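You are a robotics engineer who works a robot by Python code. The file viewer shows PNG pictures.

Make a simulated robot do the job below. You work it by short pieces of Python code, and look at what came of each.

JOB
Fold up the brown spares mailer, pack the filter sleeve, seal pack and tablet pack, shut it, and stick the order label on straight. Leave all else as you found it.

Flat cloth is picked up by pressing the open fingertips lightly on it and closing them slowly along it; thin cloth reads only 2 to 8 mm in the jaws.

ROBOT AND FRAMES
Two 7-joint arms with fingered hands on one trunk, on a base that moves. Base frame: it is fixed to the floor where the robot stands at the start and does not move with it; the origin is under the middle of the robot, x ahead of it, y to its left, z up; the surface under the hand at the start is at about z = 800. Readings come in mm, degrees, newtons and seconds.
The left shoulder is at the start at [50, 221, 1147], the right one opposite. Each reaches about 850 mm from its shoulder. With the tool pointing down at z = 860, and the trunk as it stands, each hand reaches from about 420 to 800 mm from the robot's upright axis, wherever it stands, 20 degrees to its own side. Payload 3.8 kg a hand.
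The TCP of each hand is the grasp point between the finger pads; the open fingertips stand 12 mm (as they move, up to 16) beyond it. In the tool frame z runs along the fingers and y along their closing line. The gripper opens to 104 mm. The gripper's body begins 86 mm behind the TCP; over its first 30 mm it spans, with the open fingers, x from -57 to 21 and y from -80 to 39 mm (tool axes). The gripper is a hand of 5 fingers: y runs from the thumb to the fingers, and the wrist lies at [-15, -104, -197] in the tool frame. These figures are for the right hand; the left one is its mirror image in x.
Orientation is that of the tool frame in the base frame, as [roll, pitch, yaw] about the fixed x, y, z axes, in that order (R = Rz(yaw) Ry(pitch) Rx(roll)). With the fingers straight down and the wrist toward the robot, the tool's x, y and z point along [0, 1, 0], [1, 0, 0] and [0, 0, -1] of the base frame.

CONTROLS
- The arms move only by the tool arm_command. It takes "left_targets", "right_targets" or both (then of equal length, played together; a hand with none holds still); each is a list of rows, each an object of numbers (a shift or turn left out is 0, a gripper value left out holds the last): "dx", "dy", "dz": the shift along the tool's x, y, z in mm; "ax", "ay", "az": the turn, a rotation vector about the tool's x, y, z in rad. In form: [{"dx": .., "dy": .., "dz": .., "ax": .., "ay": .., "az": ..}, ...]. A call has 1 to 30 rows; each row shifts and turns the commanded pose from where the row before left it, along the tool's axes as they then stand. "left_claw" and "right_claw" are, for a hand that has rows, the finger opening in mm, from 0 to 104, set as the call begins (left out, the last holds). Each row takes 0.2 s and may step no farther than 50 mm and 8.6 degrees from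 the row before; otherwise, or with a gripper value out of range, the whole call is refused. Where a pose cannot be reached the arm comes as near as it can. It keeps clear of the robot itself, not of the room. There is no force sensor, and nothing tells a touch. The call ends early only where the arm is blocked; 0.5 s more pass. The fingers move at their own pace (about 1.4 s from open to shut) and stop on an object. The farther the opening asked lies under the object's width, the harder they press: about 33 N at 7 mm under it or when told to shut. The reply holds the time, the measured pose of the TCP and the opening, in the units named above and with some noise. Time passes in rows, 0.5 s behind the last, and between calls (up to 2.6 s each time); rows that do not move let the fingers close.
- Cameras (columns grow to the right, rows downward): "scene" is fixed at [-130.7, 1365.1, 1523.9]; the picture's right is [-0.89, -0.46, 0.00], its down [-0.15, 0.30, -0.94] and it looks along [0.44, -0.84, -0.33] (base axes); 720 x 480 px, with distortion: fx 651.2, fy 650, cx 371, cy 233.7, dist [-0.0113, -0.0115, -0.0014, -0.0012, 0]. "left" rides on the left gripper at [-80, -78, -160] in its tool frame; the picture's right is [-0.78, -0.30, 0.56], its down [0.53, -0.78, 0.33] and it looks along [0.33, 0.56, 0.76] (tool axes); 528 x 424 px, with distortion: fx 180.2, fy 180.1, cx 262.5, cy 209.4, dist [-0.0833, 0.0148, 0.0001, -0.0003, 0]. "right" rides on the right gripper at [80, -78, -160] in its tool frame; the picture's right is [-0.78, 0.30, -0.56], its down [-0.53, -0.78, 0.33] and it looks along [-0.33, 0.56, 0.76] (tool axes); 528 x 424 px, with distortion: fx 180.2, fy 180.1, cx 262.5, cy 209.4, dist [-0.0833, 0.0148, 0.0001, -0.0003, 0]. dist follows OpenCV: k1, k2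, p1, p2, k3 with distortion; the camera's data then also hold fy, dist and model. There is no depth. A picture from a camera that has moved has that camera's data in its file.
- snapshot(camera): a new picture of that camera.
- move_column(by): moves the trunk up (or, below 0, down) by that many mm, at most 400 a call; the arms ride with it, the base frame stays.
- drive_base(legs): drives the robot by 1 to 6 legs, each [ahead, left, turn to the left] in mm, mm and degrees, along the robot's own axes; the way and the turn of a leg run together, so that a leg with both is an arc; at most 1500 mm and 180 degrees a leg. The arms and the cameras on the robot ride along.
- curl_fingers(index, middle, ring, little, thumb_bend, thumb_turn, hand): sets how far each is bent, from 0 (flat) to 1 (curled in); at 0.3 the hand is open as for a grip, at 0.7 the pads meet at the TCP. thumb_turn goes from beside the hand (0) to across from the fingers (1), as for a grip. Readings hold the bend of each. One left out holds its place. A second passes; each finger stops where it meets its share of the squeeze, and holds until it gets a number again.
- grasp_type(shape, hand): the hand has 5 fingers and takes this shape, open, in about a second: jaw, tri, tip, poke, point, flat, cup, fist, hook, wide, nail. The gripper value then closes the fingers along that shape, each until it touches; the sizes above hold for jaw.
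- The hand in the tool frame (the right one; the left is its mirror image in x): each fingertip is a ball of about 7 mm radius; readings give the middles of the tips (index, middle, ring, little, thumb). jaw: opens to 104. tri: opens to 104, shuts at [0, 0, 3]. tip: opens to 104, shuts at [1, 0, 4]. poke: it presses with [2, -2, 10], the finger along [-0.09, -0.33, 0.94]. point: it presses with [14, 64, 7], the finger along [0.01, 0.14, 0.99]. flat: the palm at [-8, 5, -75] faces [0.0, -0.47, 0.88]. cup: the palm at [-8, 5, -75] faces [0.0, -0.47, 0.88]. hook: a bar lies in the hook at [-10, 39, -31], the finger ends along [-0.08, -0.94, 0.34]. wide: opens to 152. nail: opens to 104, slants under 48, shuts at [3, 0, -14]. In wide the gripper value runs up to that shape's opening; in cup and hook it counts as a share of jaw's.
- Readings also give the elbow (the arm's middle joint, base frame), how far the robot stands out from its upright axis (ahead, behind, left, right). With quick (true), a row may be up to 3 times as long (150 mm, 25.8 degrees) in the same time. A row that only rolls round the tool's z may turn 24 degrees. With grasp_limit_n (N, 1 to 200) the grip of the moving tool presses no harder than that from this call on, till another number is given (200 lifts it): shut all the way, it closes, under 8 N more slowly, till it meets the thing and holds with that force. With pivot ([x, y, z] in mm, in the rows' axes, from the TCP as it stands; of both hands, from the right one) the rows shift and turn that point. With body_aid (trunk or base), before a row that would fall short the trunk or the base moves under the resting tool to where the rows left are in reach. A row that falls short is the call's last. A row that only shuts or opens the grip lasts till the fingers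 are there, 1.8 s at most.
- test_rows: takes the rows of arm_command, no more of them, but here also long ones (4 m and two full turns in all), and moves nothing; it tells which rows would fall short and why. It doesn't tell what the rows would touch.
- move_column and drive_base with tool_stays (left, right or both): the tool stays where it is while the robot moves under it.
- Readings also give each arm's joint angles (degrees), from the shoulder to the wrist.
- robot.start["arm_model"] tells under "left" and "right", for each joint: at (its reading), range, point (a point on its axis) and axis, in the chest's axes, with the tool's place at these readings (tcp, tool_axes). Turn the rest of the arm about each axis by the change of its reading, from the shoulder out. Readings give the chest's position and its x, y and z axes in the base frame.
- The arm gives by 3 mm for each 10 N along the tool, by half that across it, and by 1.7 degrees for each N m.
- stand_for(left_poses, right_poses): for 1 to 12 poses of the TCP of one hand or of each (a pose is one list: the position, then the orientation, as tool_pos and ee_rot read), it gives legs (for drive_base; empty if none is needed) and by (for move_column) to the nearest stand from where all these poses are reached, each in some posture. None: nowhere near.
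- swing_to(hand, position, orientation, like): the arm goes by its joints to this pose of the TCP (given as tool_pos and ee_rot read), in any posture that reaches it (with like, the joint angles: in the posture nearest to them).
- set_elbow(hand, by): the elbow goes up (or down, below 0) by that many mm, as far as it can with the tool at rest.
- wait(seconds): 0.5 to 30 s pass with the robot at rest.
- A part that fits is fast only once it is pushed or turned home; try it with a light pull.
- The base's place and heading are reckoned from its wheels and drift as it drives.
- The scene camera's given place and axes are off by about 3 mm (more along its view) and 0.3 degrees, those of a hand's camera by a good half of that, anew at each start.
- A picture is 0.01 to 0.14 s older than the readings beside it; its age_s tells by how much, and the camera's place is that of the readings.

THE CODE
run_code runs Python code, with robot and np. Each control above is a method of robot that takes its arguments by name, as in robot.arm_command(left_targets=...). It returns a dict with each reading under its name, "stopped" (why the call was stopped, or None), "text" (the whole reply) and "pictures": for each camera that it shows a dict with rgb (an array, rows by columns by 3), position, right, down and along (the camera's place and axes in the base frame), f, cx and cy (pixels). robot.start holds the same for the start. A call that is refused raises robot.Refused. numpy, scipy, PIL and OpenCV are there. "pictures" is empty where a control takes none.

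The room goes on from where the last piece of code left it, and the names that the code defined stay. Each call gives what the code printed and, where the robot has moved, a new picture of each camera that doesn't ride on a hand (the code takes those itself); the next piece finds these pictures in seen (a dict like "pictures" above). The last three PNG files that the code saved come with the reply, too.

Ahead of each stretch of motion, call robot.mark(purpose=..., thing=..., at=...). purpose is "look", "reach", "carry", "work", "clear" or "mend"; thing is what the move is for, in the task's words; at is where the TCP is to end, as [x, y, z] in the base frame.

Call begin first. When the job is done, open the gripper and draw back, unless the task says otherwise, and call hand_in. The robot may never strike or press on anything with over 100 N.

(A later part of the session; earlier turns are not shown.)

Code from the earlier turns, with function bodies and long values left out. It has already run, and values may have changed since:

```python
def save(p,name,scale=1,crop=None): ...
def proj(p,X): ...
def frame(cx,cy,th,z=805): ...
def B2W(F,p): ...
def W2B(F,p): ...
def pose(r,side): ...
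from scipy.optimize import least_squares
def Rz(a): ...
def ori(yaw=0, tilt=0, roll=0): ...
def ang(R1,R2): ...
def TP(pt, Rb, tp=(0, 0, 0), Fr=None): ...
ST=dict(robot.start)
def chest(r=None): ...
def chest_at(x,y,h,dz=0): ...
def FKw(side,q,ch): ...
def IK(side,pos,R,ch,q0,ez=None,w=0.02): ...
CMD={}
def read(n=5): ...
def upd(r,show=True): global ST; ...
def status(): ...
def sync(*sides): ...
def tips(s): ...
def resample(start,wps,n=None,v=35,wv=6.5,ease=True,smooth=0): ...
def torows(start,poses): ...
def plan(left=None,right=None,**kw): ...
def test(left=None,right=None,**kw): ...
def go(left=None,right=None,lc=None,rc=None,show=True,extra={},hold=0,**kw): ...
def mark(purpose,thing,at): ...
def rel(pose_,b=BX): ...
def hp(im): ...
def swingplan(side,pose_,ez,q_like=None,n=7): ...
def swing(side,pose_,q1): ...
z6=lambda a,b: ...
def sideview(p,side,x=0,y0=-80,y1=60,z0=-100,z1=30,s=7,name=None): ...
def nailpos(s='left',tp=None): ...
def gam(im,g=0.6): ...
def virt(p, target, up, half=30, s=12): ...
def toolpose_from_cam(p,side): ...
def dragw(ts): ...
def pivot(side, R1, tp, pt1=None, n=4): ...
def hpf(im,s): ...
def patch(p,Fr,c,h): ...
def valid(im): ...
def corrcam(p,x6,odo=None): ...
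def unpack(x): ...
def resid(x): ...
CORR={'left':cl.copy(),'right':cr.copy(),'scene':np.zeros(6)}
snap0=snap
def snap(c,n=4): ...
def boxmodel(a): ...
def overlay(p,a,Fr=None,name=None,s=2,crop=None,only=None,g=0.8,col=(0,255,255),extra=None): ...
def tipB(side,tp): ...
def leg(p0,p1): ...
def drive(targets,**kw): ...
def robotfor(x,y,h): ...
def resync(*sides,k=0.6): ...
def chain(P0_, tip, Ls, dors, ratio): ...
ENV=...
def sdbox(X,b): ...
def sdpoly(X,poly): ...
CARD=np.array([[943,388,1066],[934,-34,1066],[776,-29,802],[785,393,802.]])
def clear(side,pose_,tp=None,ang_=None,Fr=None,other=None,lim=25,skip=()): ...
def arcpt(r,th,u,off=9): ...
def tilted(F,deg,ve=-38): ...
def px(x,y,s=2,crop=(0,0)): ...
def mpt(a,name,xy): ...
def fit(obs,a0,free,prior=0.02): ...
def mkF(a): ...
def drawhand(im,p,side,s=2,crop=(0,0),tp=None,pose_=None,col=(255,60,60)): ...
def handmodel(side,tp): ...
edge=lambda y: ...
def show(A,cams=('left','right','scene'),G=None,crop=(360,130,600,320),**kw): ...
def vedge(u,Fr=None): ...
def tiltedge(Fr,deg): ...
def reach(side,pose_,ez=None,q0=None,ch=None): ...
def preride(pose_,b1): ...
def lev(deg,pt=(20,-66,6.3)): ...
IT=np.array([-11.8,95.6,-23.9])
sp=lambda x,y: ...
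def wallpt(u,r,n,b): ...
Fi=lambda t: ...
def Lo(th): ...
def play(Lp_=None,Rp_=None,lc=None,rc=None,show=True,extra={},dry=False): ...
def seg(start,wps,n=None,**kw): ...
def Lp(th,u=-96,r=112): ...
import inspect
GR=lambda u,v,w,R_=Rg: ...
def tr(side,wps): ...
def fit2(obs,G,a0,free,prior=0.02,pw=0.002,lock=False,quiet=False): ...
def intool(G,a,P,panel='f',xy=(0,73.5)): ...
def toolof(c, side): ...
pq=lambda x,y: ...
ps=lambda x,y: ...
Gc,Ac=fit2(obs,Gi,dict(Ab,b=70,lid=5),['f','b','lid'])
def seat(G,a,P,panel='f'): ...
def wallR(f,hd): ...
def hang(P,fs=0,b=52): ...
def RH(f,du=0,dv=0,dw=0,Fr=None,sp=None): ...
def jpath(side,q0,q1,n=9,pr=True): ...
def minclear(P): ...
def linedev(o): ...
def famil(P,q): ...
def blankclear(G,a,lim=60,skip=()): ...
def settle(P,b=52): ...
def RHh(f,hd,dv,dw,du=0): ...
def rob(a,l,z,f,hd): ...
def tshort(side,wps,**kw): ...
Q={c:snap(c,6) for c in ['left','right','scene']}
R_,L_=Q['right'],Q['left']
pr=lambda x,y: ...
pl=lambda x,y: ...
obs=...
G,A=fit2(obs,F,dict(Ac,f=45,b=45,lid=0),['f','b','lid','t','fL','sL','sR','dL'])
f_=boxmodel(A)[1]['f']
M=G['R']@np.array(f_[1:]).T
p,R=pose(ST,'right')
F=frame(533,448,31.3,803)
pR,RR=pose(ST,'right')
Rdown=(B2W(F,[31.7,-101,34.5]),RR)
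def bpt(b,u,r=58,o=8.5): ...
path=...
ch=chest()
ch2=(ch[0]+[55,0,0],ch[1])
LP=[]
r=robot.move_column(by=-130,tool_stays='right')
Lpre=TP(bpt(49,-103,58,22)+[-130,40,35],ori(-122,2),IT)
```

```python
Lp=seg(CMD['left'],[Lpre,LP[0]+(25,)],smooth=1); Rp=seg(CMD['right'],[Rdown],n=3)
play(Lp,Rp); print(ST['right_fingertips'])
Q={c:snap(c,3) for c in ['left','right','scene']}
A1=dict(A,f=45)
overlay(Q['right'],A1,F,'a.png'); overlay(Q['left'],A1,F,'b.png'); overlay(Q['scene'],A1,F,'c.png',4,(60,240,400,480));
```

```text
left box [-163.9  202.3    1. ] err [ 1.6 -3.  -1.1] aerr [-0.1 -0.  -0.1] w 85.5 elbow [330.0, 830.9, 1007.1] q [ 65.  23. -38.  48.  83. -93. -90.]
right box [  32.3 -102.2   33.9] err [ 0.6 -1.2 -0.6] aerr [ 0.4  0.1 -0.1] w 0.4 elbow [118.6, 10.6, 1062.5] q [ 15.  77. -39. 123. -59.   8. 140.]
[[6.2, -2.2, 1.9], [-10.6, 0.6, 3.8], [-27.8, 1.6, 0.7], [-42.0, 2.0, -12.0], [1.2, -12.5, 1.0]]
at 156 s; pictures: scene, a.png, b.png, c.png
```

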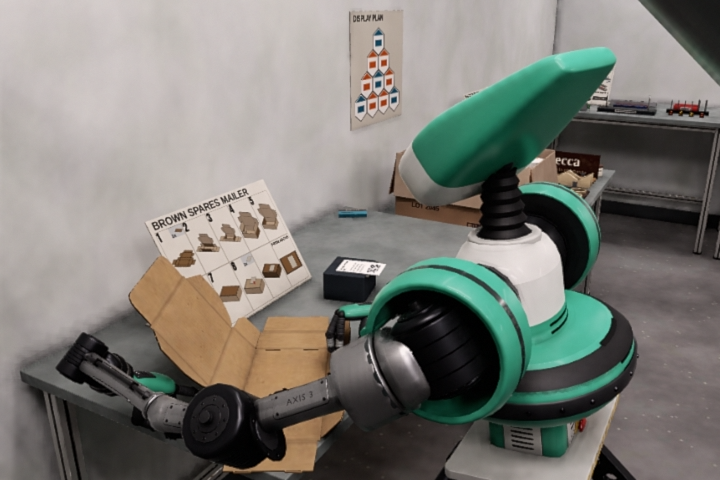

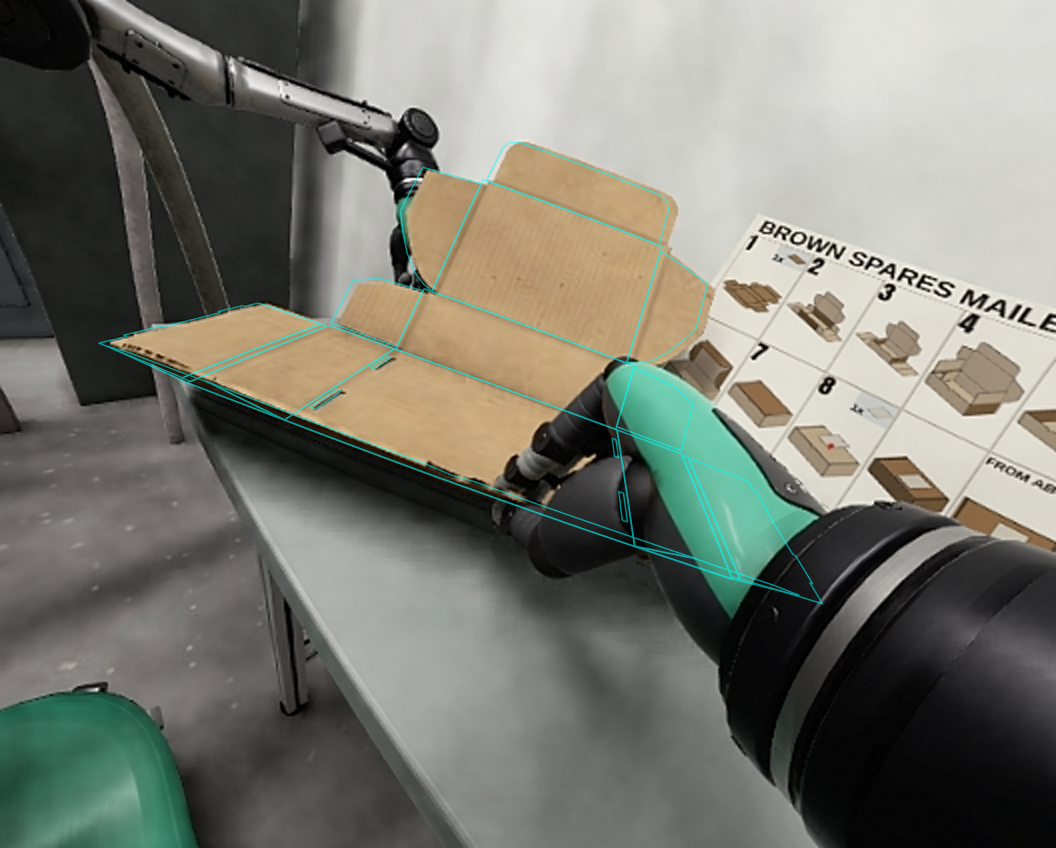

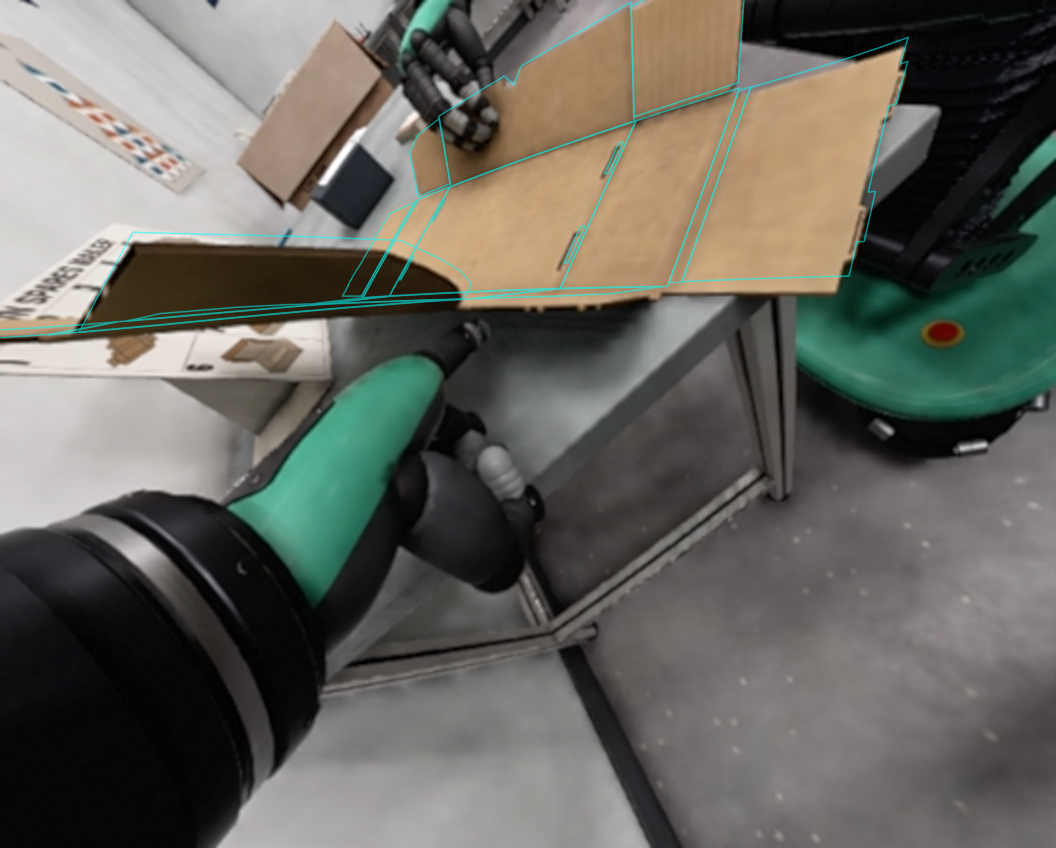

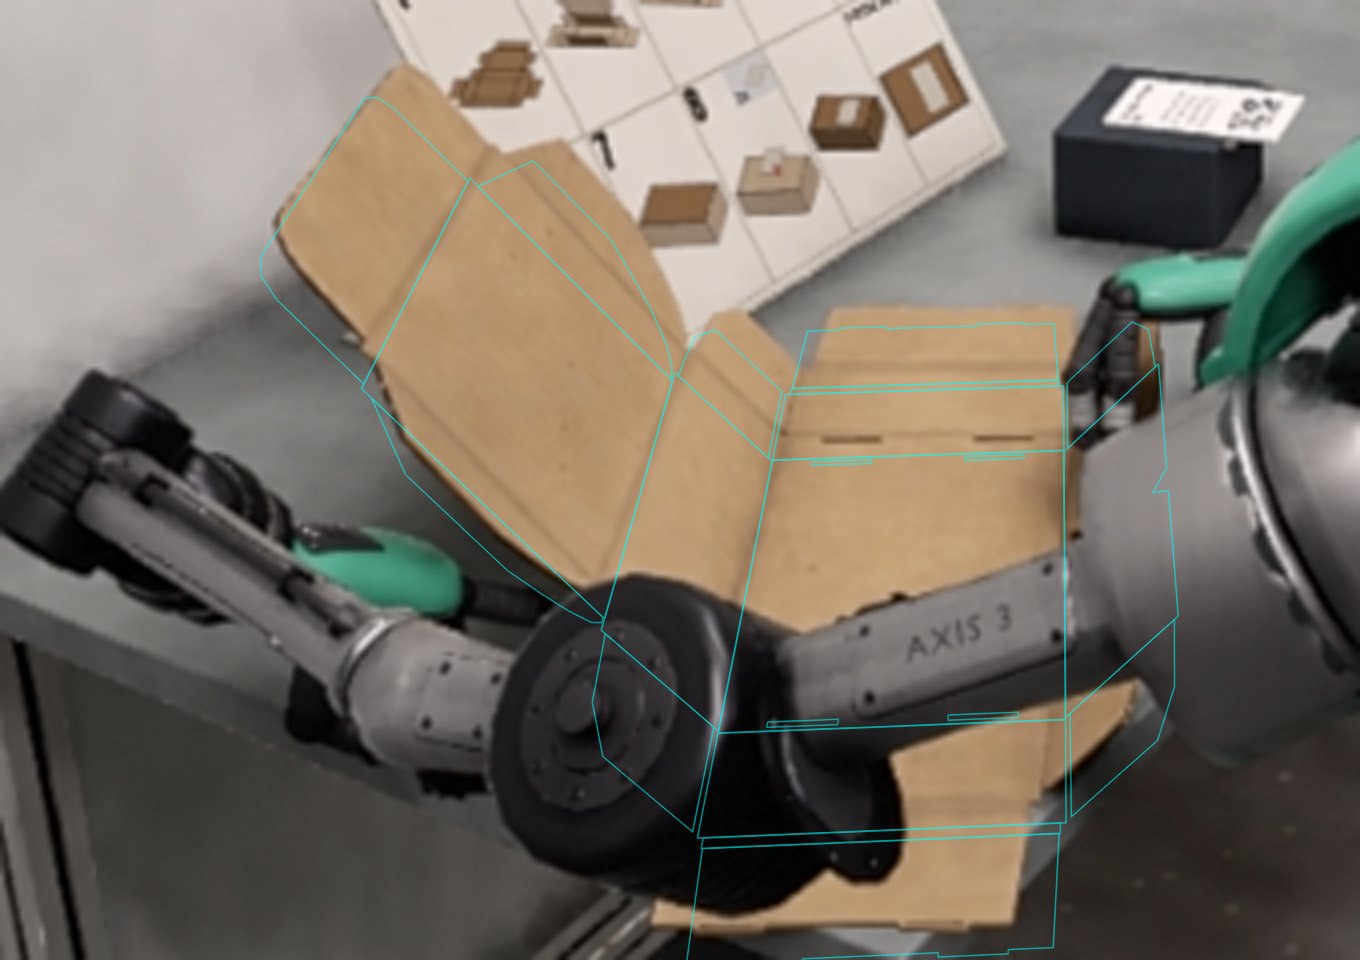

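```python
R_,L_,S_=Q['right'],Q['left'],Q['scene']
obs=[(L_,px(*u),*k) for u,k in [((905,47),('iL',(-73,71))),((836,292),('iL',(73,71))),((632,124),('base',(-121.5,-78.5))),((610,162),('base',(-116.5,-41))),((569,249),('base',(-116.5,41))),((630,3),('f',(-120,73.5))),((136,242),('dL',(126,63)))]]
obs+=[(R_,px(*u),*k) for u,k in [((398,349),('base',(-121.5,78.5))),((488,183),('lid',(-111,152))),((673,245),('lid',(111,152))),((427,171),('dL',(126,63))),((264,304),('iL',(73,71))),((428,465),('f',(-11,73.5))),((330,398),('base',(-116.5,-41))),((387,362),('base',(-116.5,41)))]]
G,A=fit2(obs,F,dict(A,f=45),['f','b','lid']); intool(G,A,pose(ST,'right'))
hdg=lambda G:np.degrees(np.arctan2(G['R'][1,1],G['R'][0,1]))
print('heading',hdg(G), B2W(G,boxmodel(A)[0]['base']).round(1))
ps=lambda x,y:px(x,y,4,(60,240))
so=[(ps(*u),*k) for u,k in [((832,308),('iR',(73,71))),((1074,310),('iR',(-73,71))),((650,927),('iL',(73,71))),((1015,922),('iL',(-73,71))),((497,148),('lid',(111,152))),((365,342),('lid',(-111,152))),((852,440),('base',(116.5,41))),((1003,438),('base',(116.5,-41)))]]
def odo(x,c=np.array([530,450,0.])):
    # odometry frame -> world
    return lambda P:(np.asarray(P)-c)@Rz(x[2]).T+c+[x[0],x[1],0]
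s=least_squares(lambda x:np.concatenate([proj(S_,odo(x)(B2W(G,mpt(A,n,xy))))-uv for uv,n,xy in so]),[0,0,0.]); print(s.x.round(2),s.fun.round(1))
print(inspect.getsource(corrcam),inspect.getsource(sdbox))
```

```text
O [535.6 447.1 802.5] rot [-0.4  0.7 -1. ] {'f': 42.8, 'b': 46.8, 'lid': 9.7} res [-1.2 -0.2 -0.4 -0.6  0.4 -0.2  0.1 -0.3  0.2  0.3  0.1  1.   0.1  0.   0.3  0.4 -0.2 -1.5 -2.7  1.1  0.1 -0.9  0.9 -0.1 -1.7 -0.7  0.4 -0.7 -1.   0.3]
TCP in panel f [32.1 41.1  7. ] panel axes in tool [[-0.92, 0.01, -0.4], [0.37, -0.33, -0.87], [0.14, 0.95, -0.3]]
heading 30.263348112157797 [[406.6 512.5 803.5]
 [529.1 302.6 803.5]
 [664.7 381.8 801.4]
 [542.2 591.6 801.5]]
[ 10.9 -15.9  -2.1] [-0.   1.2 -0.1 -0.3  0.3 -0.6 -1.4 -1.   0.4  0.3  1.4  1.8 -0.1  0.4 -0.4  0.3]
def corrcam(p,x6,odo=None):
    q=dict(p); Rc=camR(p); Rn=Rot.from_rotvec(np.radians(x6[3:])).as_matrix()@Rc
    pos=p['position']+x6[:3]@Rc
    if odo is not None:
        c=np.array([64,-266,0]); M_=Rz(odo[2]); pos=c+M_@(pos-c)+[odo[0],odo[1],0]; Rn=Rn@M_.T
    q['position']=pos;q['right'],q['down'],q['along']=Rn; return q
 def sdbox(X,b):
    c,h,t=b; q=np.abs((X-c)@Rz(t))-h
at 156 s; pictures: none, as the robot has not moved
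```

```python
ENV0=dict(ENV); CARD0=CARD.copy()
def setodo(x,c):
    global ODO,CARD
    ODO=(np.array(x,float),np.array([c[0],c[1],0.]))
    for k,(cc,h,t) in ENV0.items(): ENV[k]=(w2o(cc),h,t-x[2])
    CARD=w2o(CARD0)
def w2o(P): x,c=ODO; return (np.asarray(P,float)-c-[x[0],x[1],0])@Rz(x[2])+c
def o2w(P): x,c=ODO; return (np.asarray(P,float)-c)@Rz(x[2]).T+c+[x[0],x[1],0]
def snap(c,n=4):
    q=corrcam(snap0(c,n),CORR[c])
    if c=='scene':
        q['position']=w2o(q['position'])
        for k in ('right','down','along'): q[k]=np.asarray(q[k])@Rz(ODO[0][2])
    return q
setodo(s.x,(530,450))
def look(n=3):
    global Q
    Q={c:snap(c,n) for c in ['left','right','scene']}
def view(a,G=None,crop=(60,240,400,480)):
    G=G or F
    overlay(Q['left'],a,G,'a.png'); overlay(Q['right'],a,G,'b.png'); overlay(Q['scene'],a,G,'c.png',4,crop)
F=frame(535.6,447.1,30.3,803)
LP=[TP(bpt(b,u,58,o),ori(yaw,tilt),IT) for b,u,yaw,tilt,o in path]
resync('left')
go(left=LP[1:8],v=22,smooth=0); print(ST['right_fingertips'],tips('left')[0])
look(); view(dict(A,b=152,lid=-12))
```

```text
left box [-74.8  90.4  57.2] err [-0.2  3.4  2. ] aerr [ 0.1 -1.4  1.5] w 90.5 elbow [347.2, 782.7, 1013.1] q [ 69.  15. -55.  74.  61. -95. -39.]
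right box [  32.6 -104.9   34. ] err [ 1.3 -2.7 -0.5] aerr [-0.   0.1 -0.1] w 0.4 elbow [117.3, 11.3, 1063.9] q [ 15.  78. -39. 123. -59.   8. 140.]
[[6.0, -2.7, 3.6], [-10.6, 0.6, 3.8], [-26.6, 0.5, 1.2], [-42.0, 2.0, -12.0], [1.2, -12.5, 1.0]] [17.9 35.5 45.4]
at 159 s; pictures: scene, a.png, b.png, c.png
```

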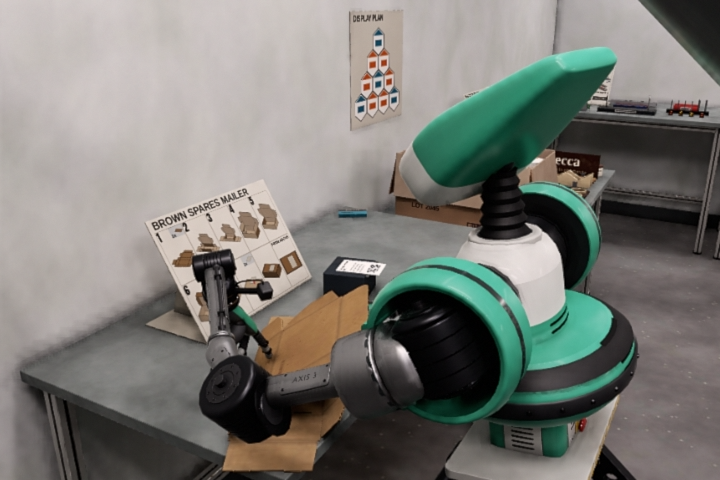

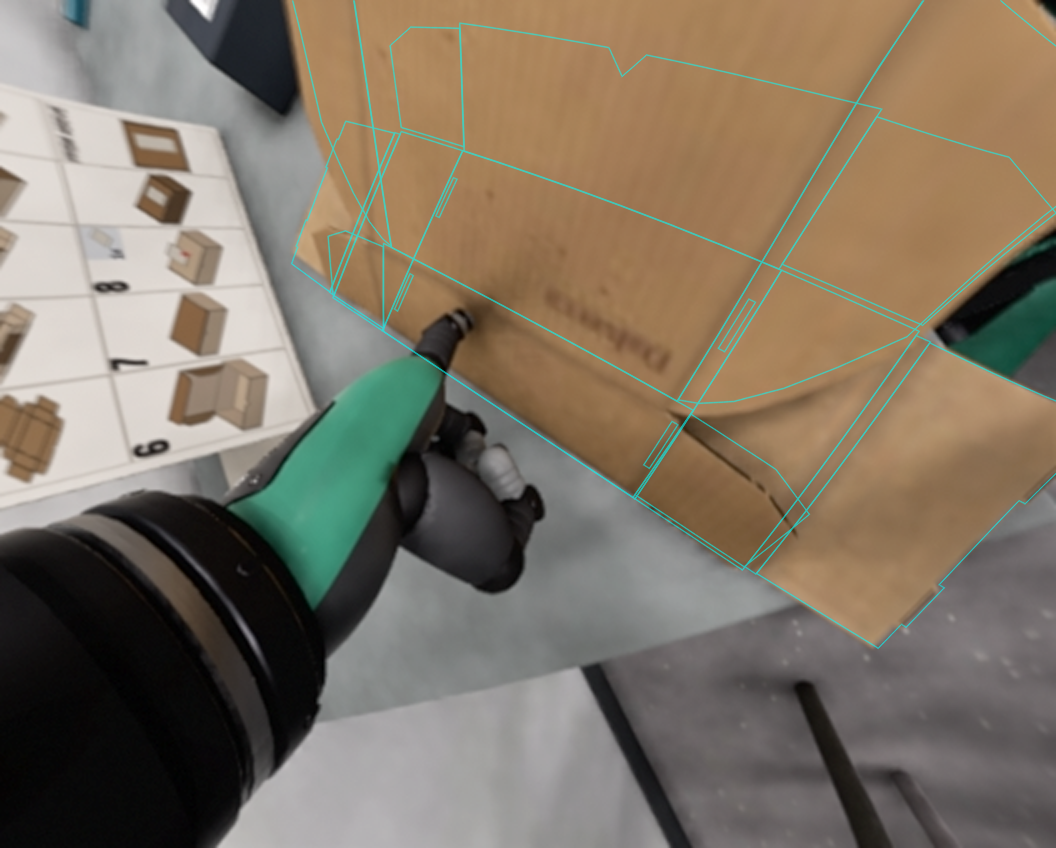

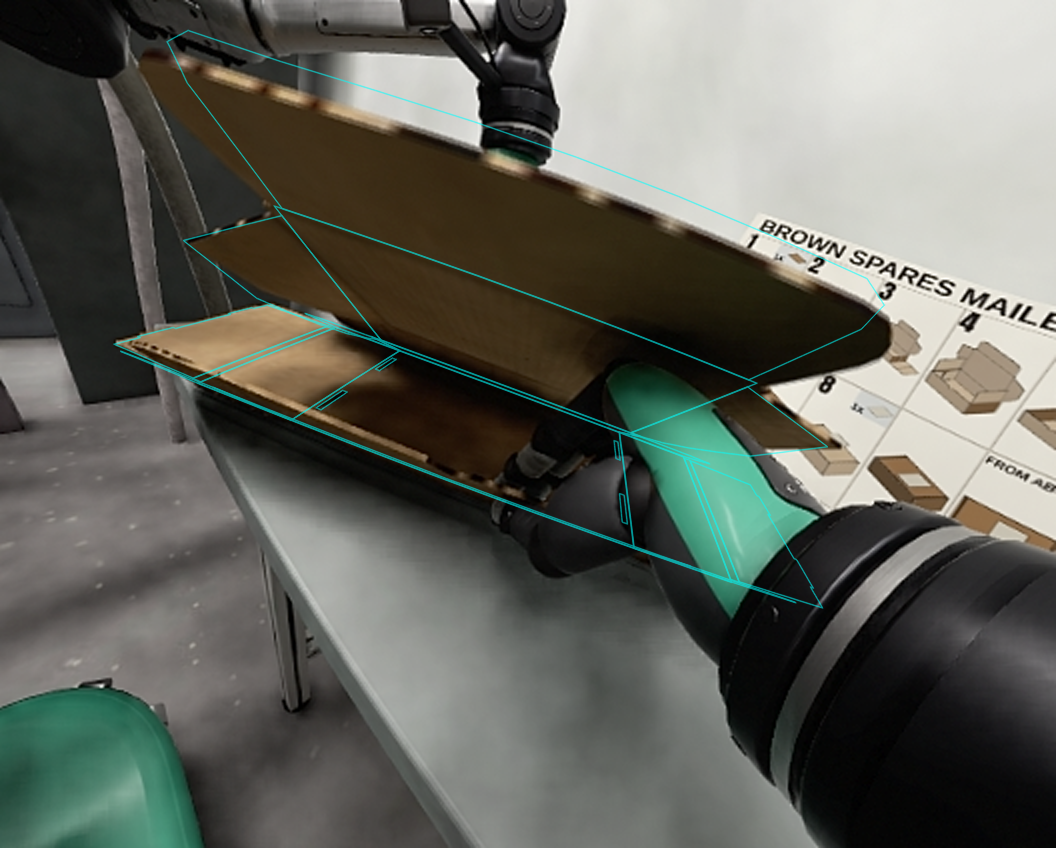

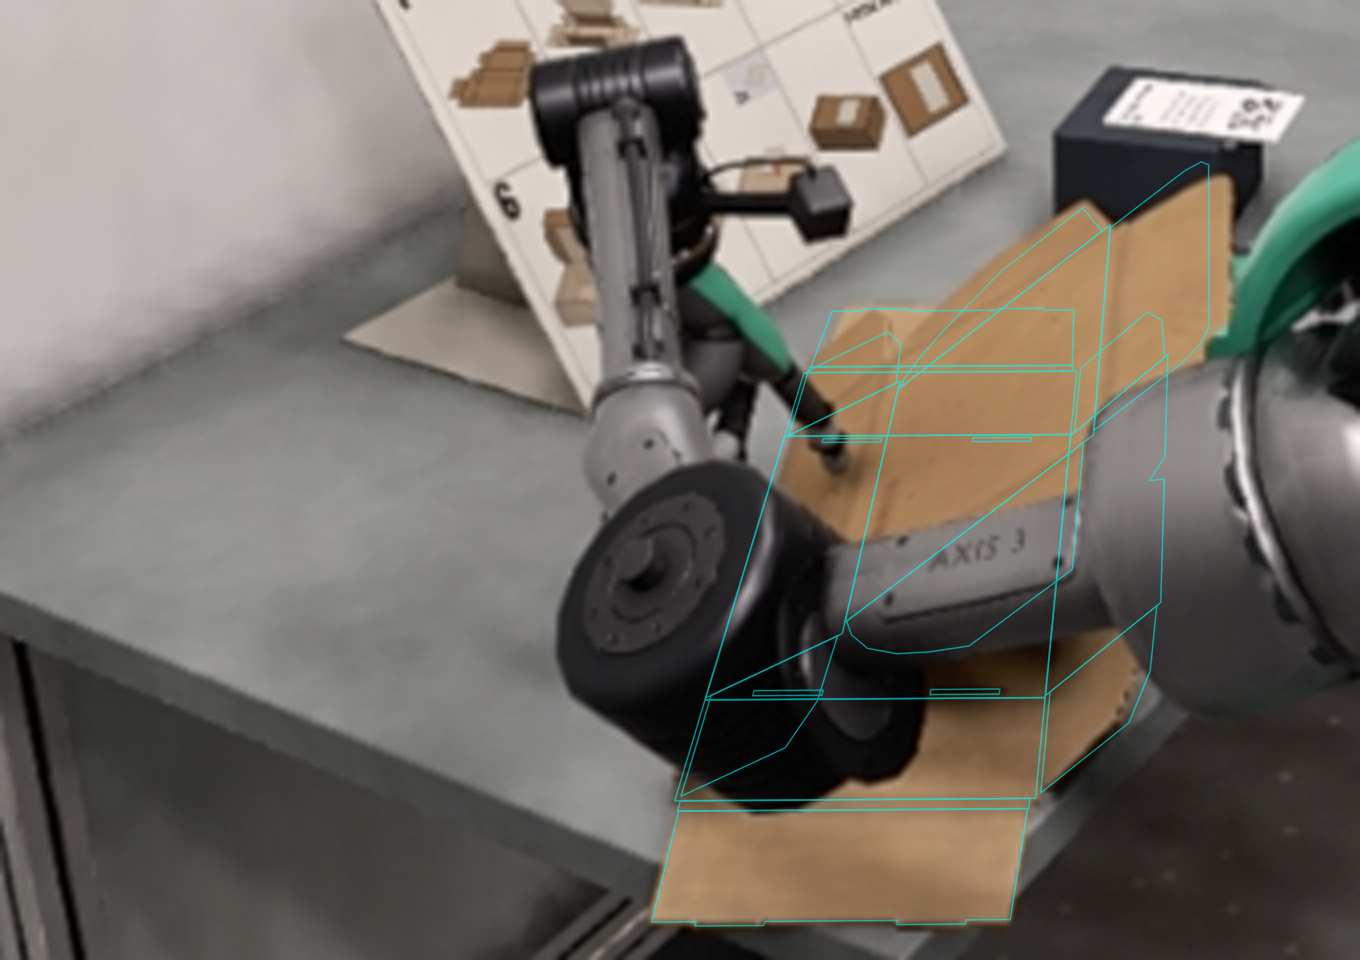

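```python
print(ST['left_fingertips'][0])
go(left=[TP(bpt(164,0,60,4),ori(-118,-28),IT),TP(bpt(174,0,60,2),ori(-118,-30),IT)],v=14); print(ST['left_fingertips'][0],ST['right_fingertips'],tips('left')[0])
look(); view(dict(A,b=170,lid=-38))
```

```text
[-7.9, 102.5, -34.5]
left box [-75.3  79.8  53. ] err [ 2.8  5.9 17.6] aerr [-1.8 -6.4  2.1] w 85.5 elbow [341.8, 790.0, 1004.5] q [ 67.  16. -54.  78.  61. -94. -37.]
right box [  32.4 -105.    34.1] err [ 1.1 -2.8 -0.4] aerr [ 0.1 -0.3 -0.2] w 0.4 elbow [116.8, 11.3, 1060.2] q [ 15.  77. -38. 123. -59.   8. 140.]
[-7.0, 97.0, -25.3] [[6.0, -2.7, 3.6], [-10.6, 0.6, 3.8], [-26.6, 0.5, 1.2], [-42.0, 2.0, -12.0], [1.2, -12.5, 1.0]] [11.  30.7 37.4]
at 163 s; pictures: scene, a.png, b.png, c.png
```

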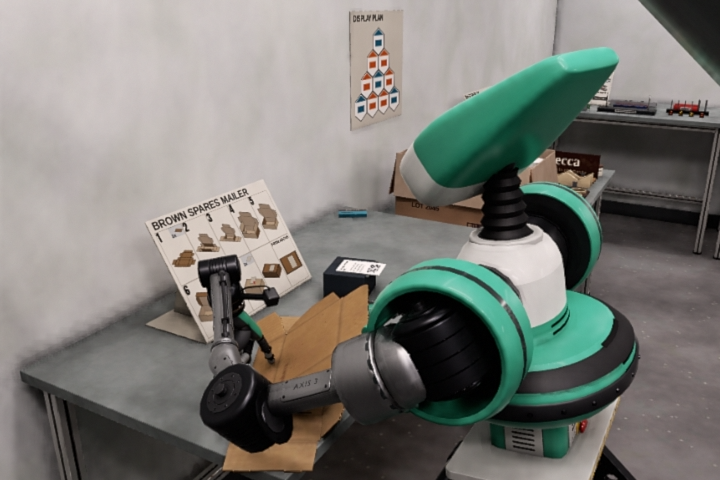

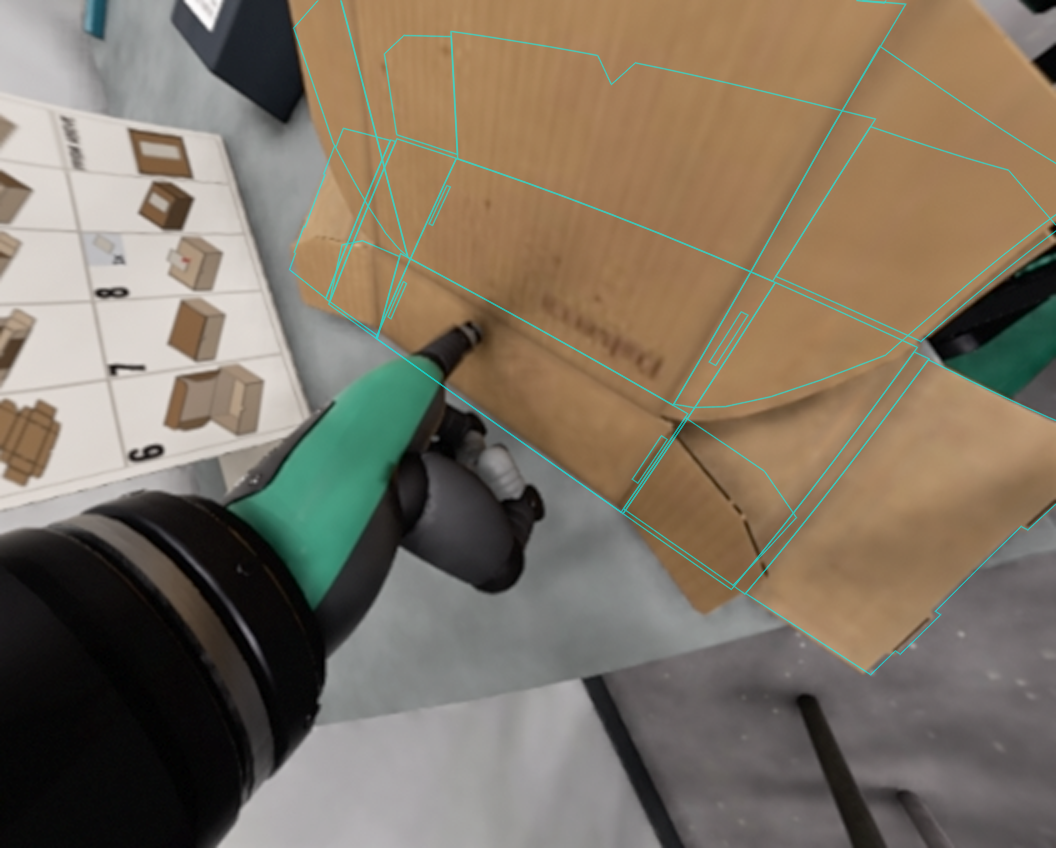

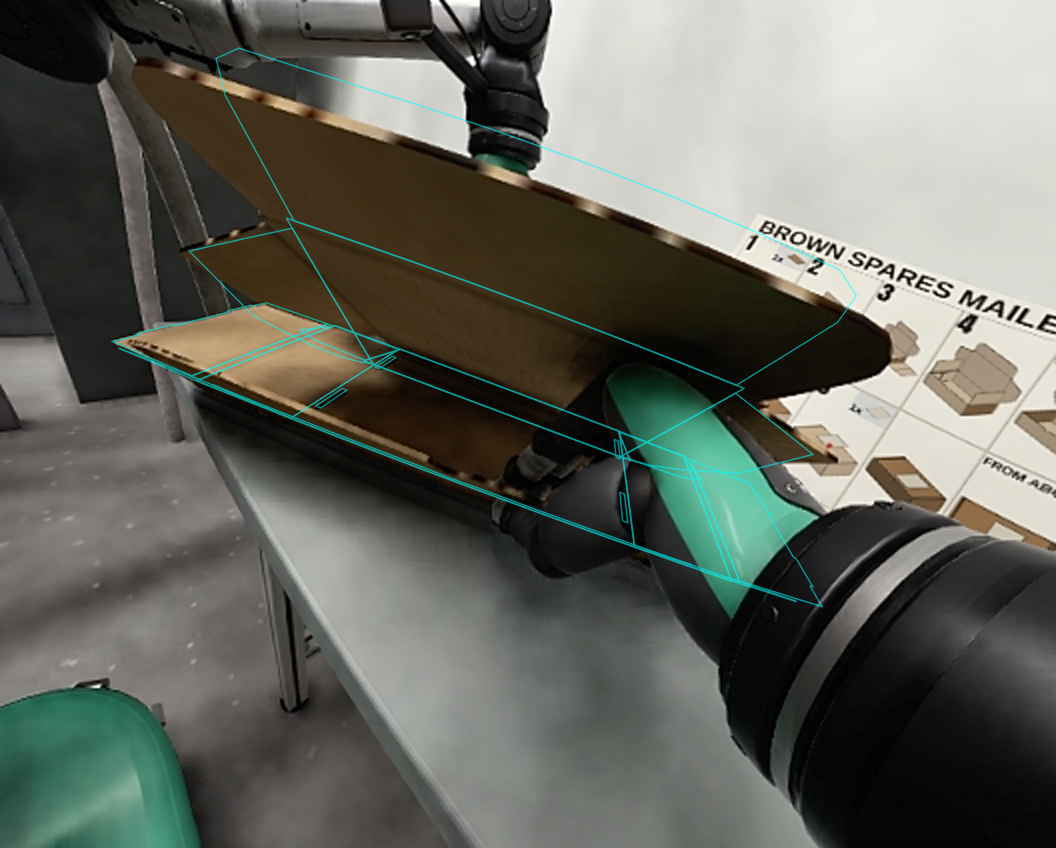

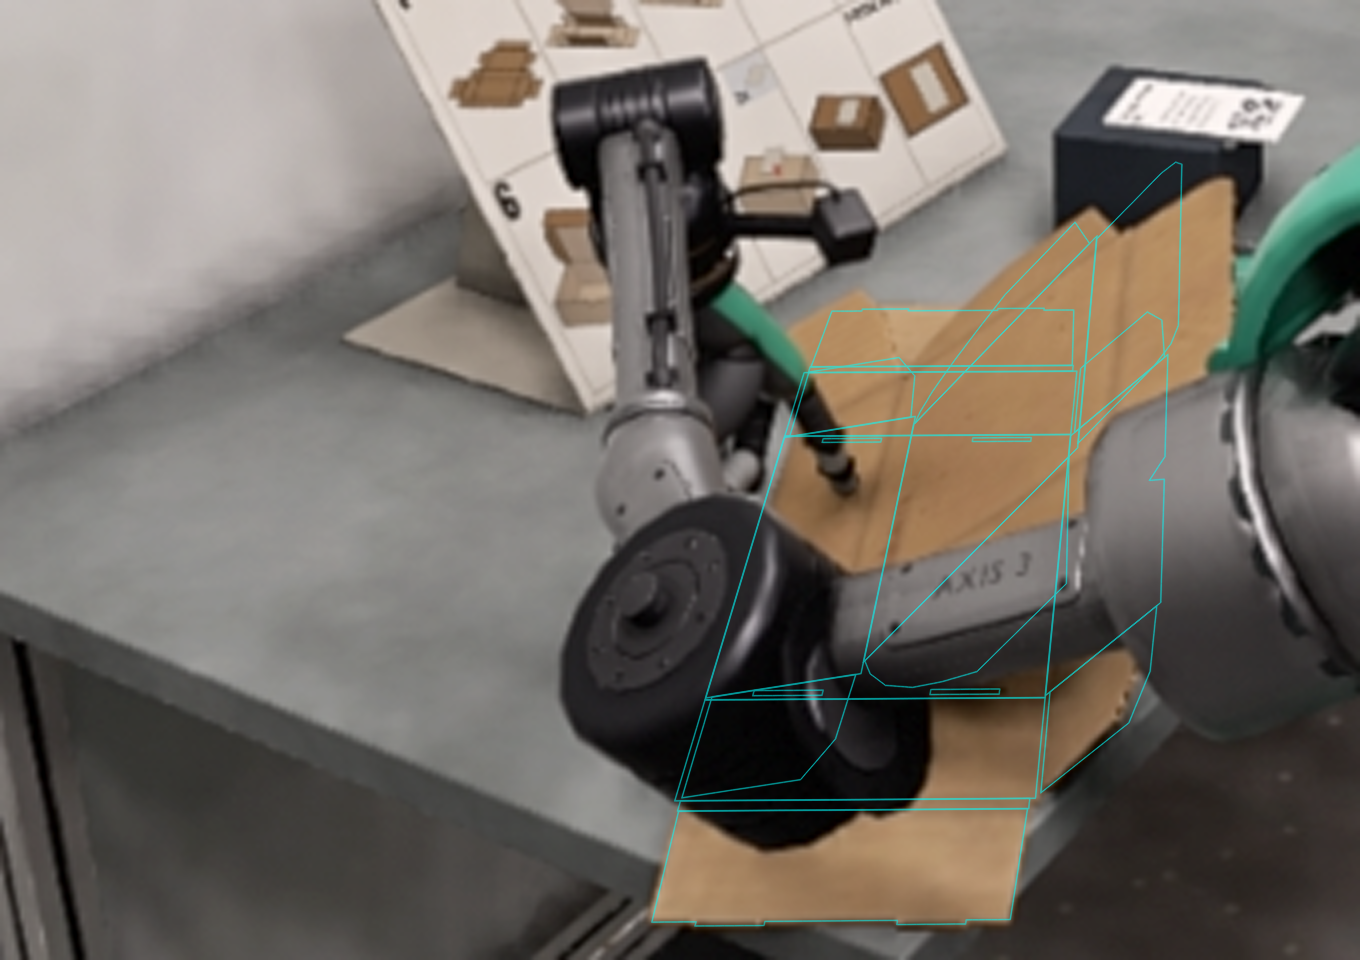

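```python
back=[TP(bpt(b,u,58,8.5),ori(yaw,tilt),IT) for b,u,yaw,tilt in ((145,0,-118,-25),(120,-15,-118,-19),(95,-50,-124,-11),(72,-85,-130,-4))]+[TP(bpt(52,-125,55,16),ori(-130,0),IT)]
go(left=back,v=30); print(ST['left_fingertips'][0],ST['right_fingertips'])
look(); view(dict(A,b=55,lid=0))
```

```text
left box [-189.7  196.3   10.8] err [1.  0.8 1.2] aerr [ 0.2  0.1 -0.1] w 85.0 elbow [315.9, 853.5, 999.9] q [ 62.  28. -38.  57.  83. -93. -86.]
right box [  31.8 -102.8   35.9] err [ 0.4 -0.6  1.4] aerr [-0.1  0.1  0. ] w 0.4 elbow [115.8, 9.5, 1062.0] q [ 16.  78. -40. 123. -60.   8. 141.]
[-13.0, 95.9, -25.4] [[6.5, -2.5, 2.5], [-9.0, 0.2, 3.5], [-28.3, 1.4, 0.4], [-42.0, 2.0, -12.0], [1.3, -14.6, 1.3]]
at 167 s; pictures: scene, a.png, b.png, c.png
```

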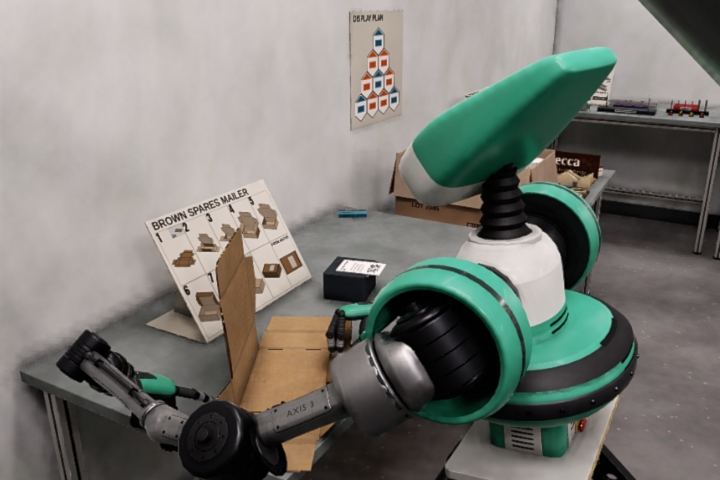

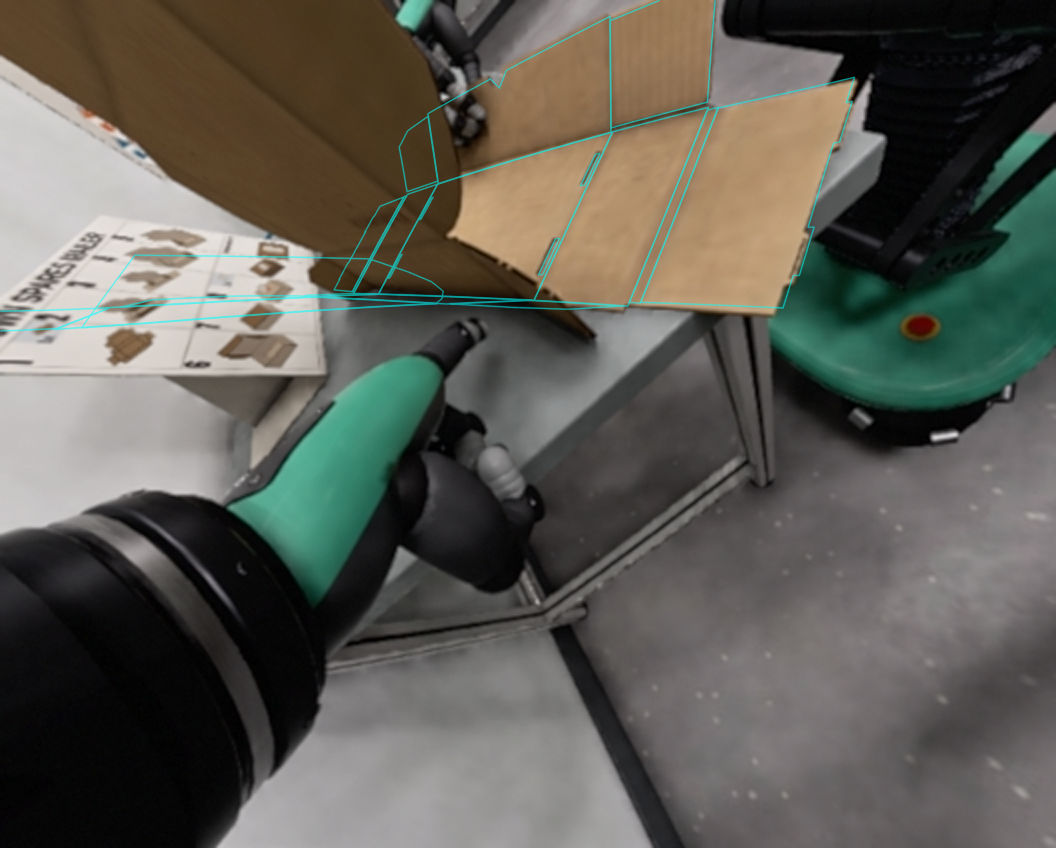

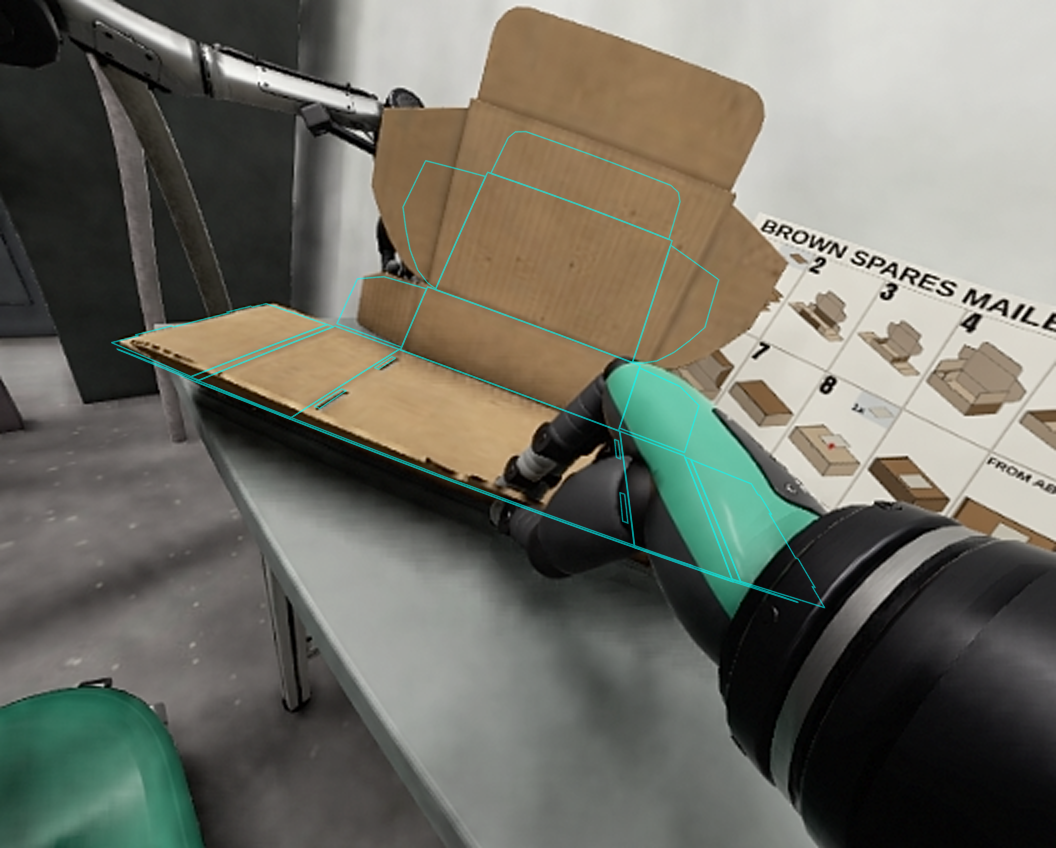

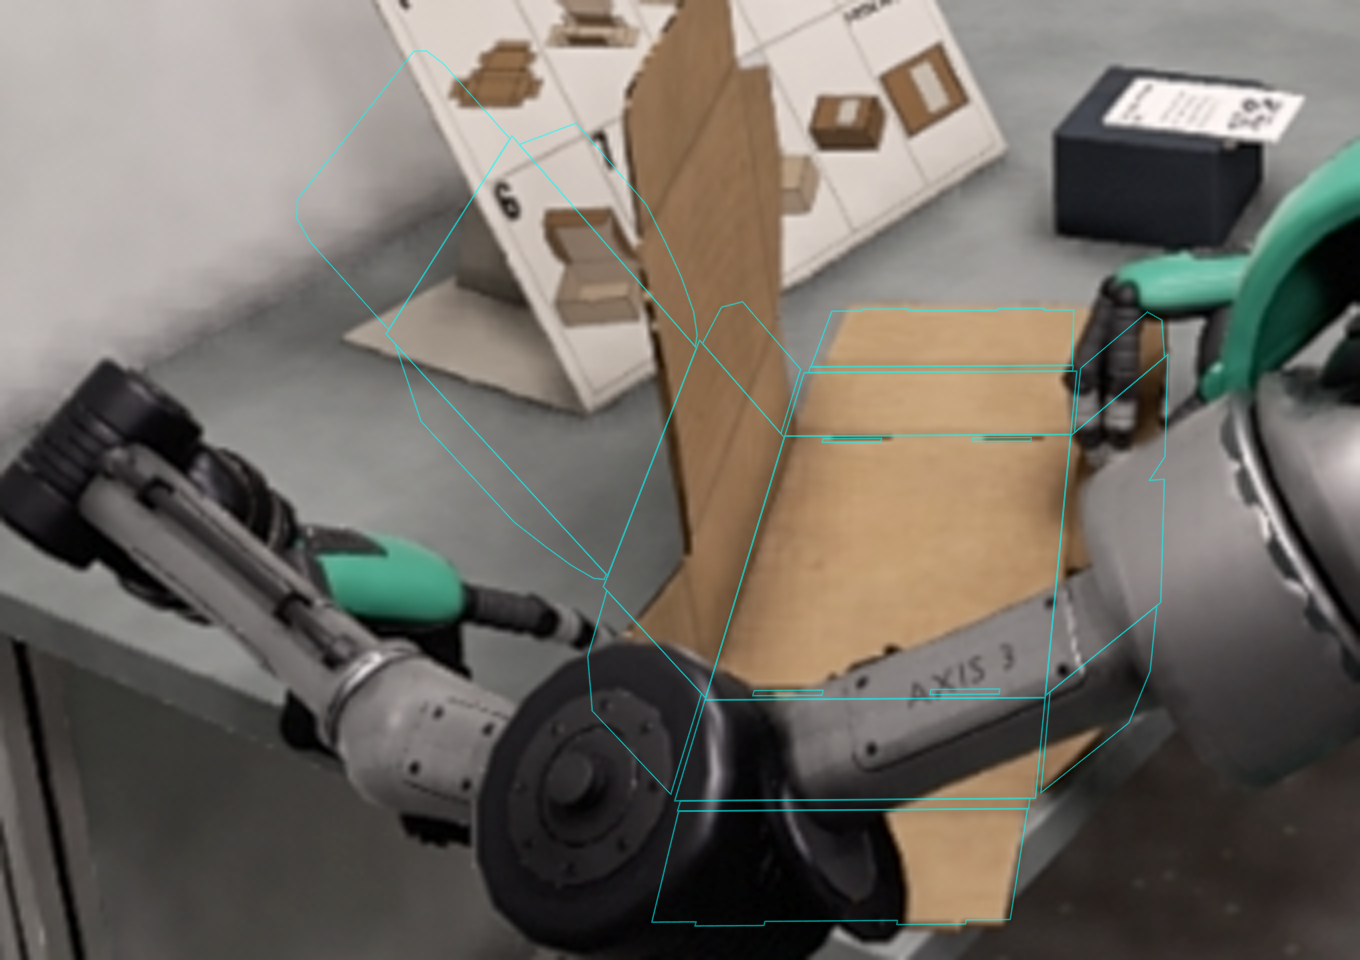

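```python
look(6)
save(gam(Q['left']['rgb'],0.7),'a.png',4,(130,0,450,200)); save(gam(Q['right']['rgb'],0.7),'b.png',4,(50,0,410,260)); save(gam(Q['scene']['rgb'],0.7),'c.png',5,(170,220,380,480))
```

```text
at 167 s; pictures: a.png, b.png, c.png
```

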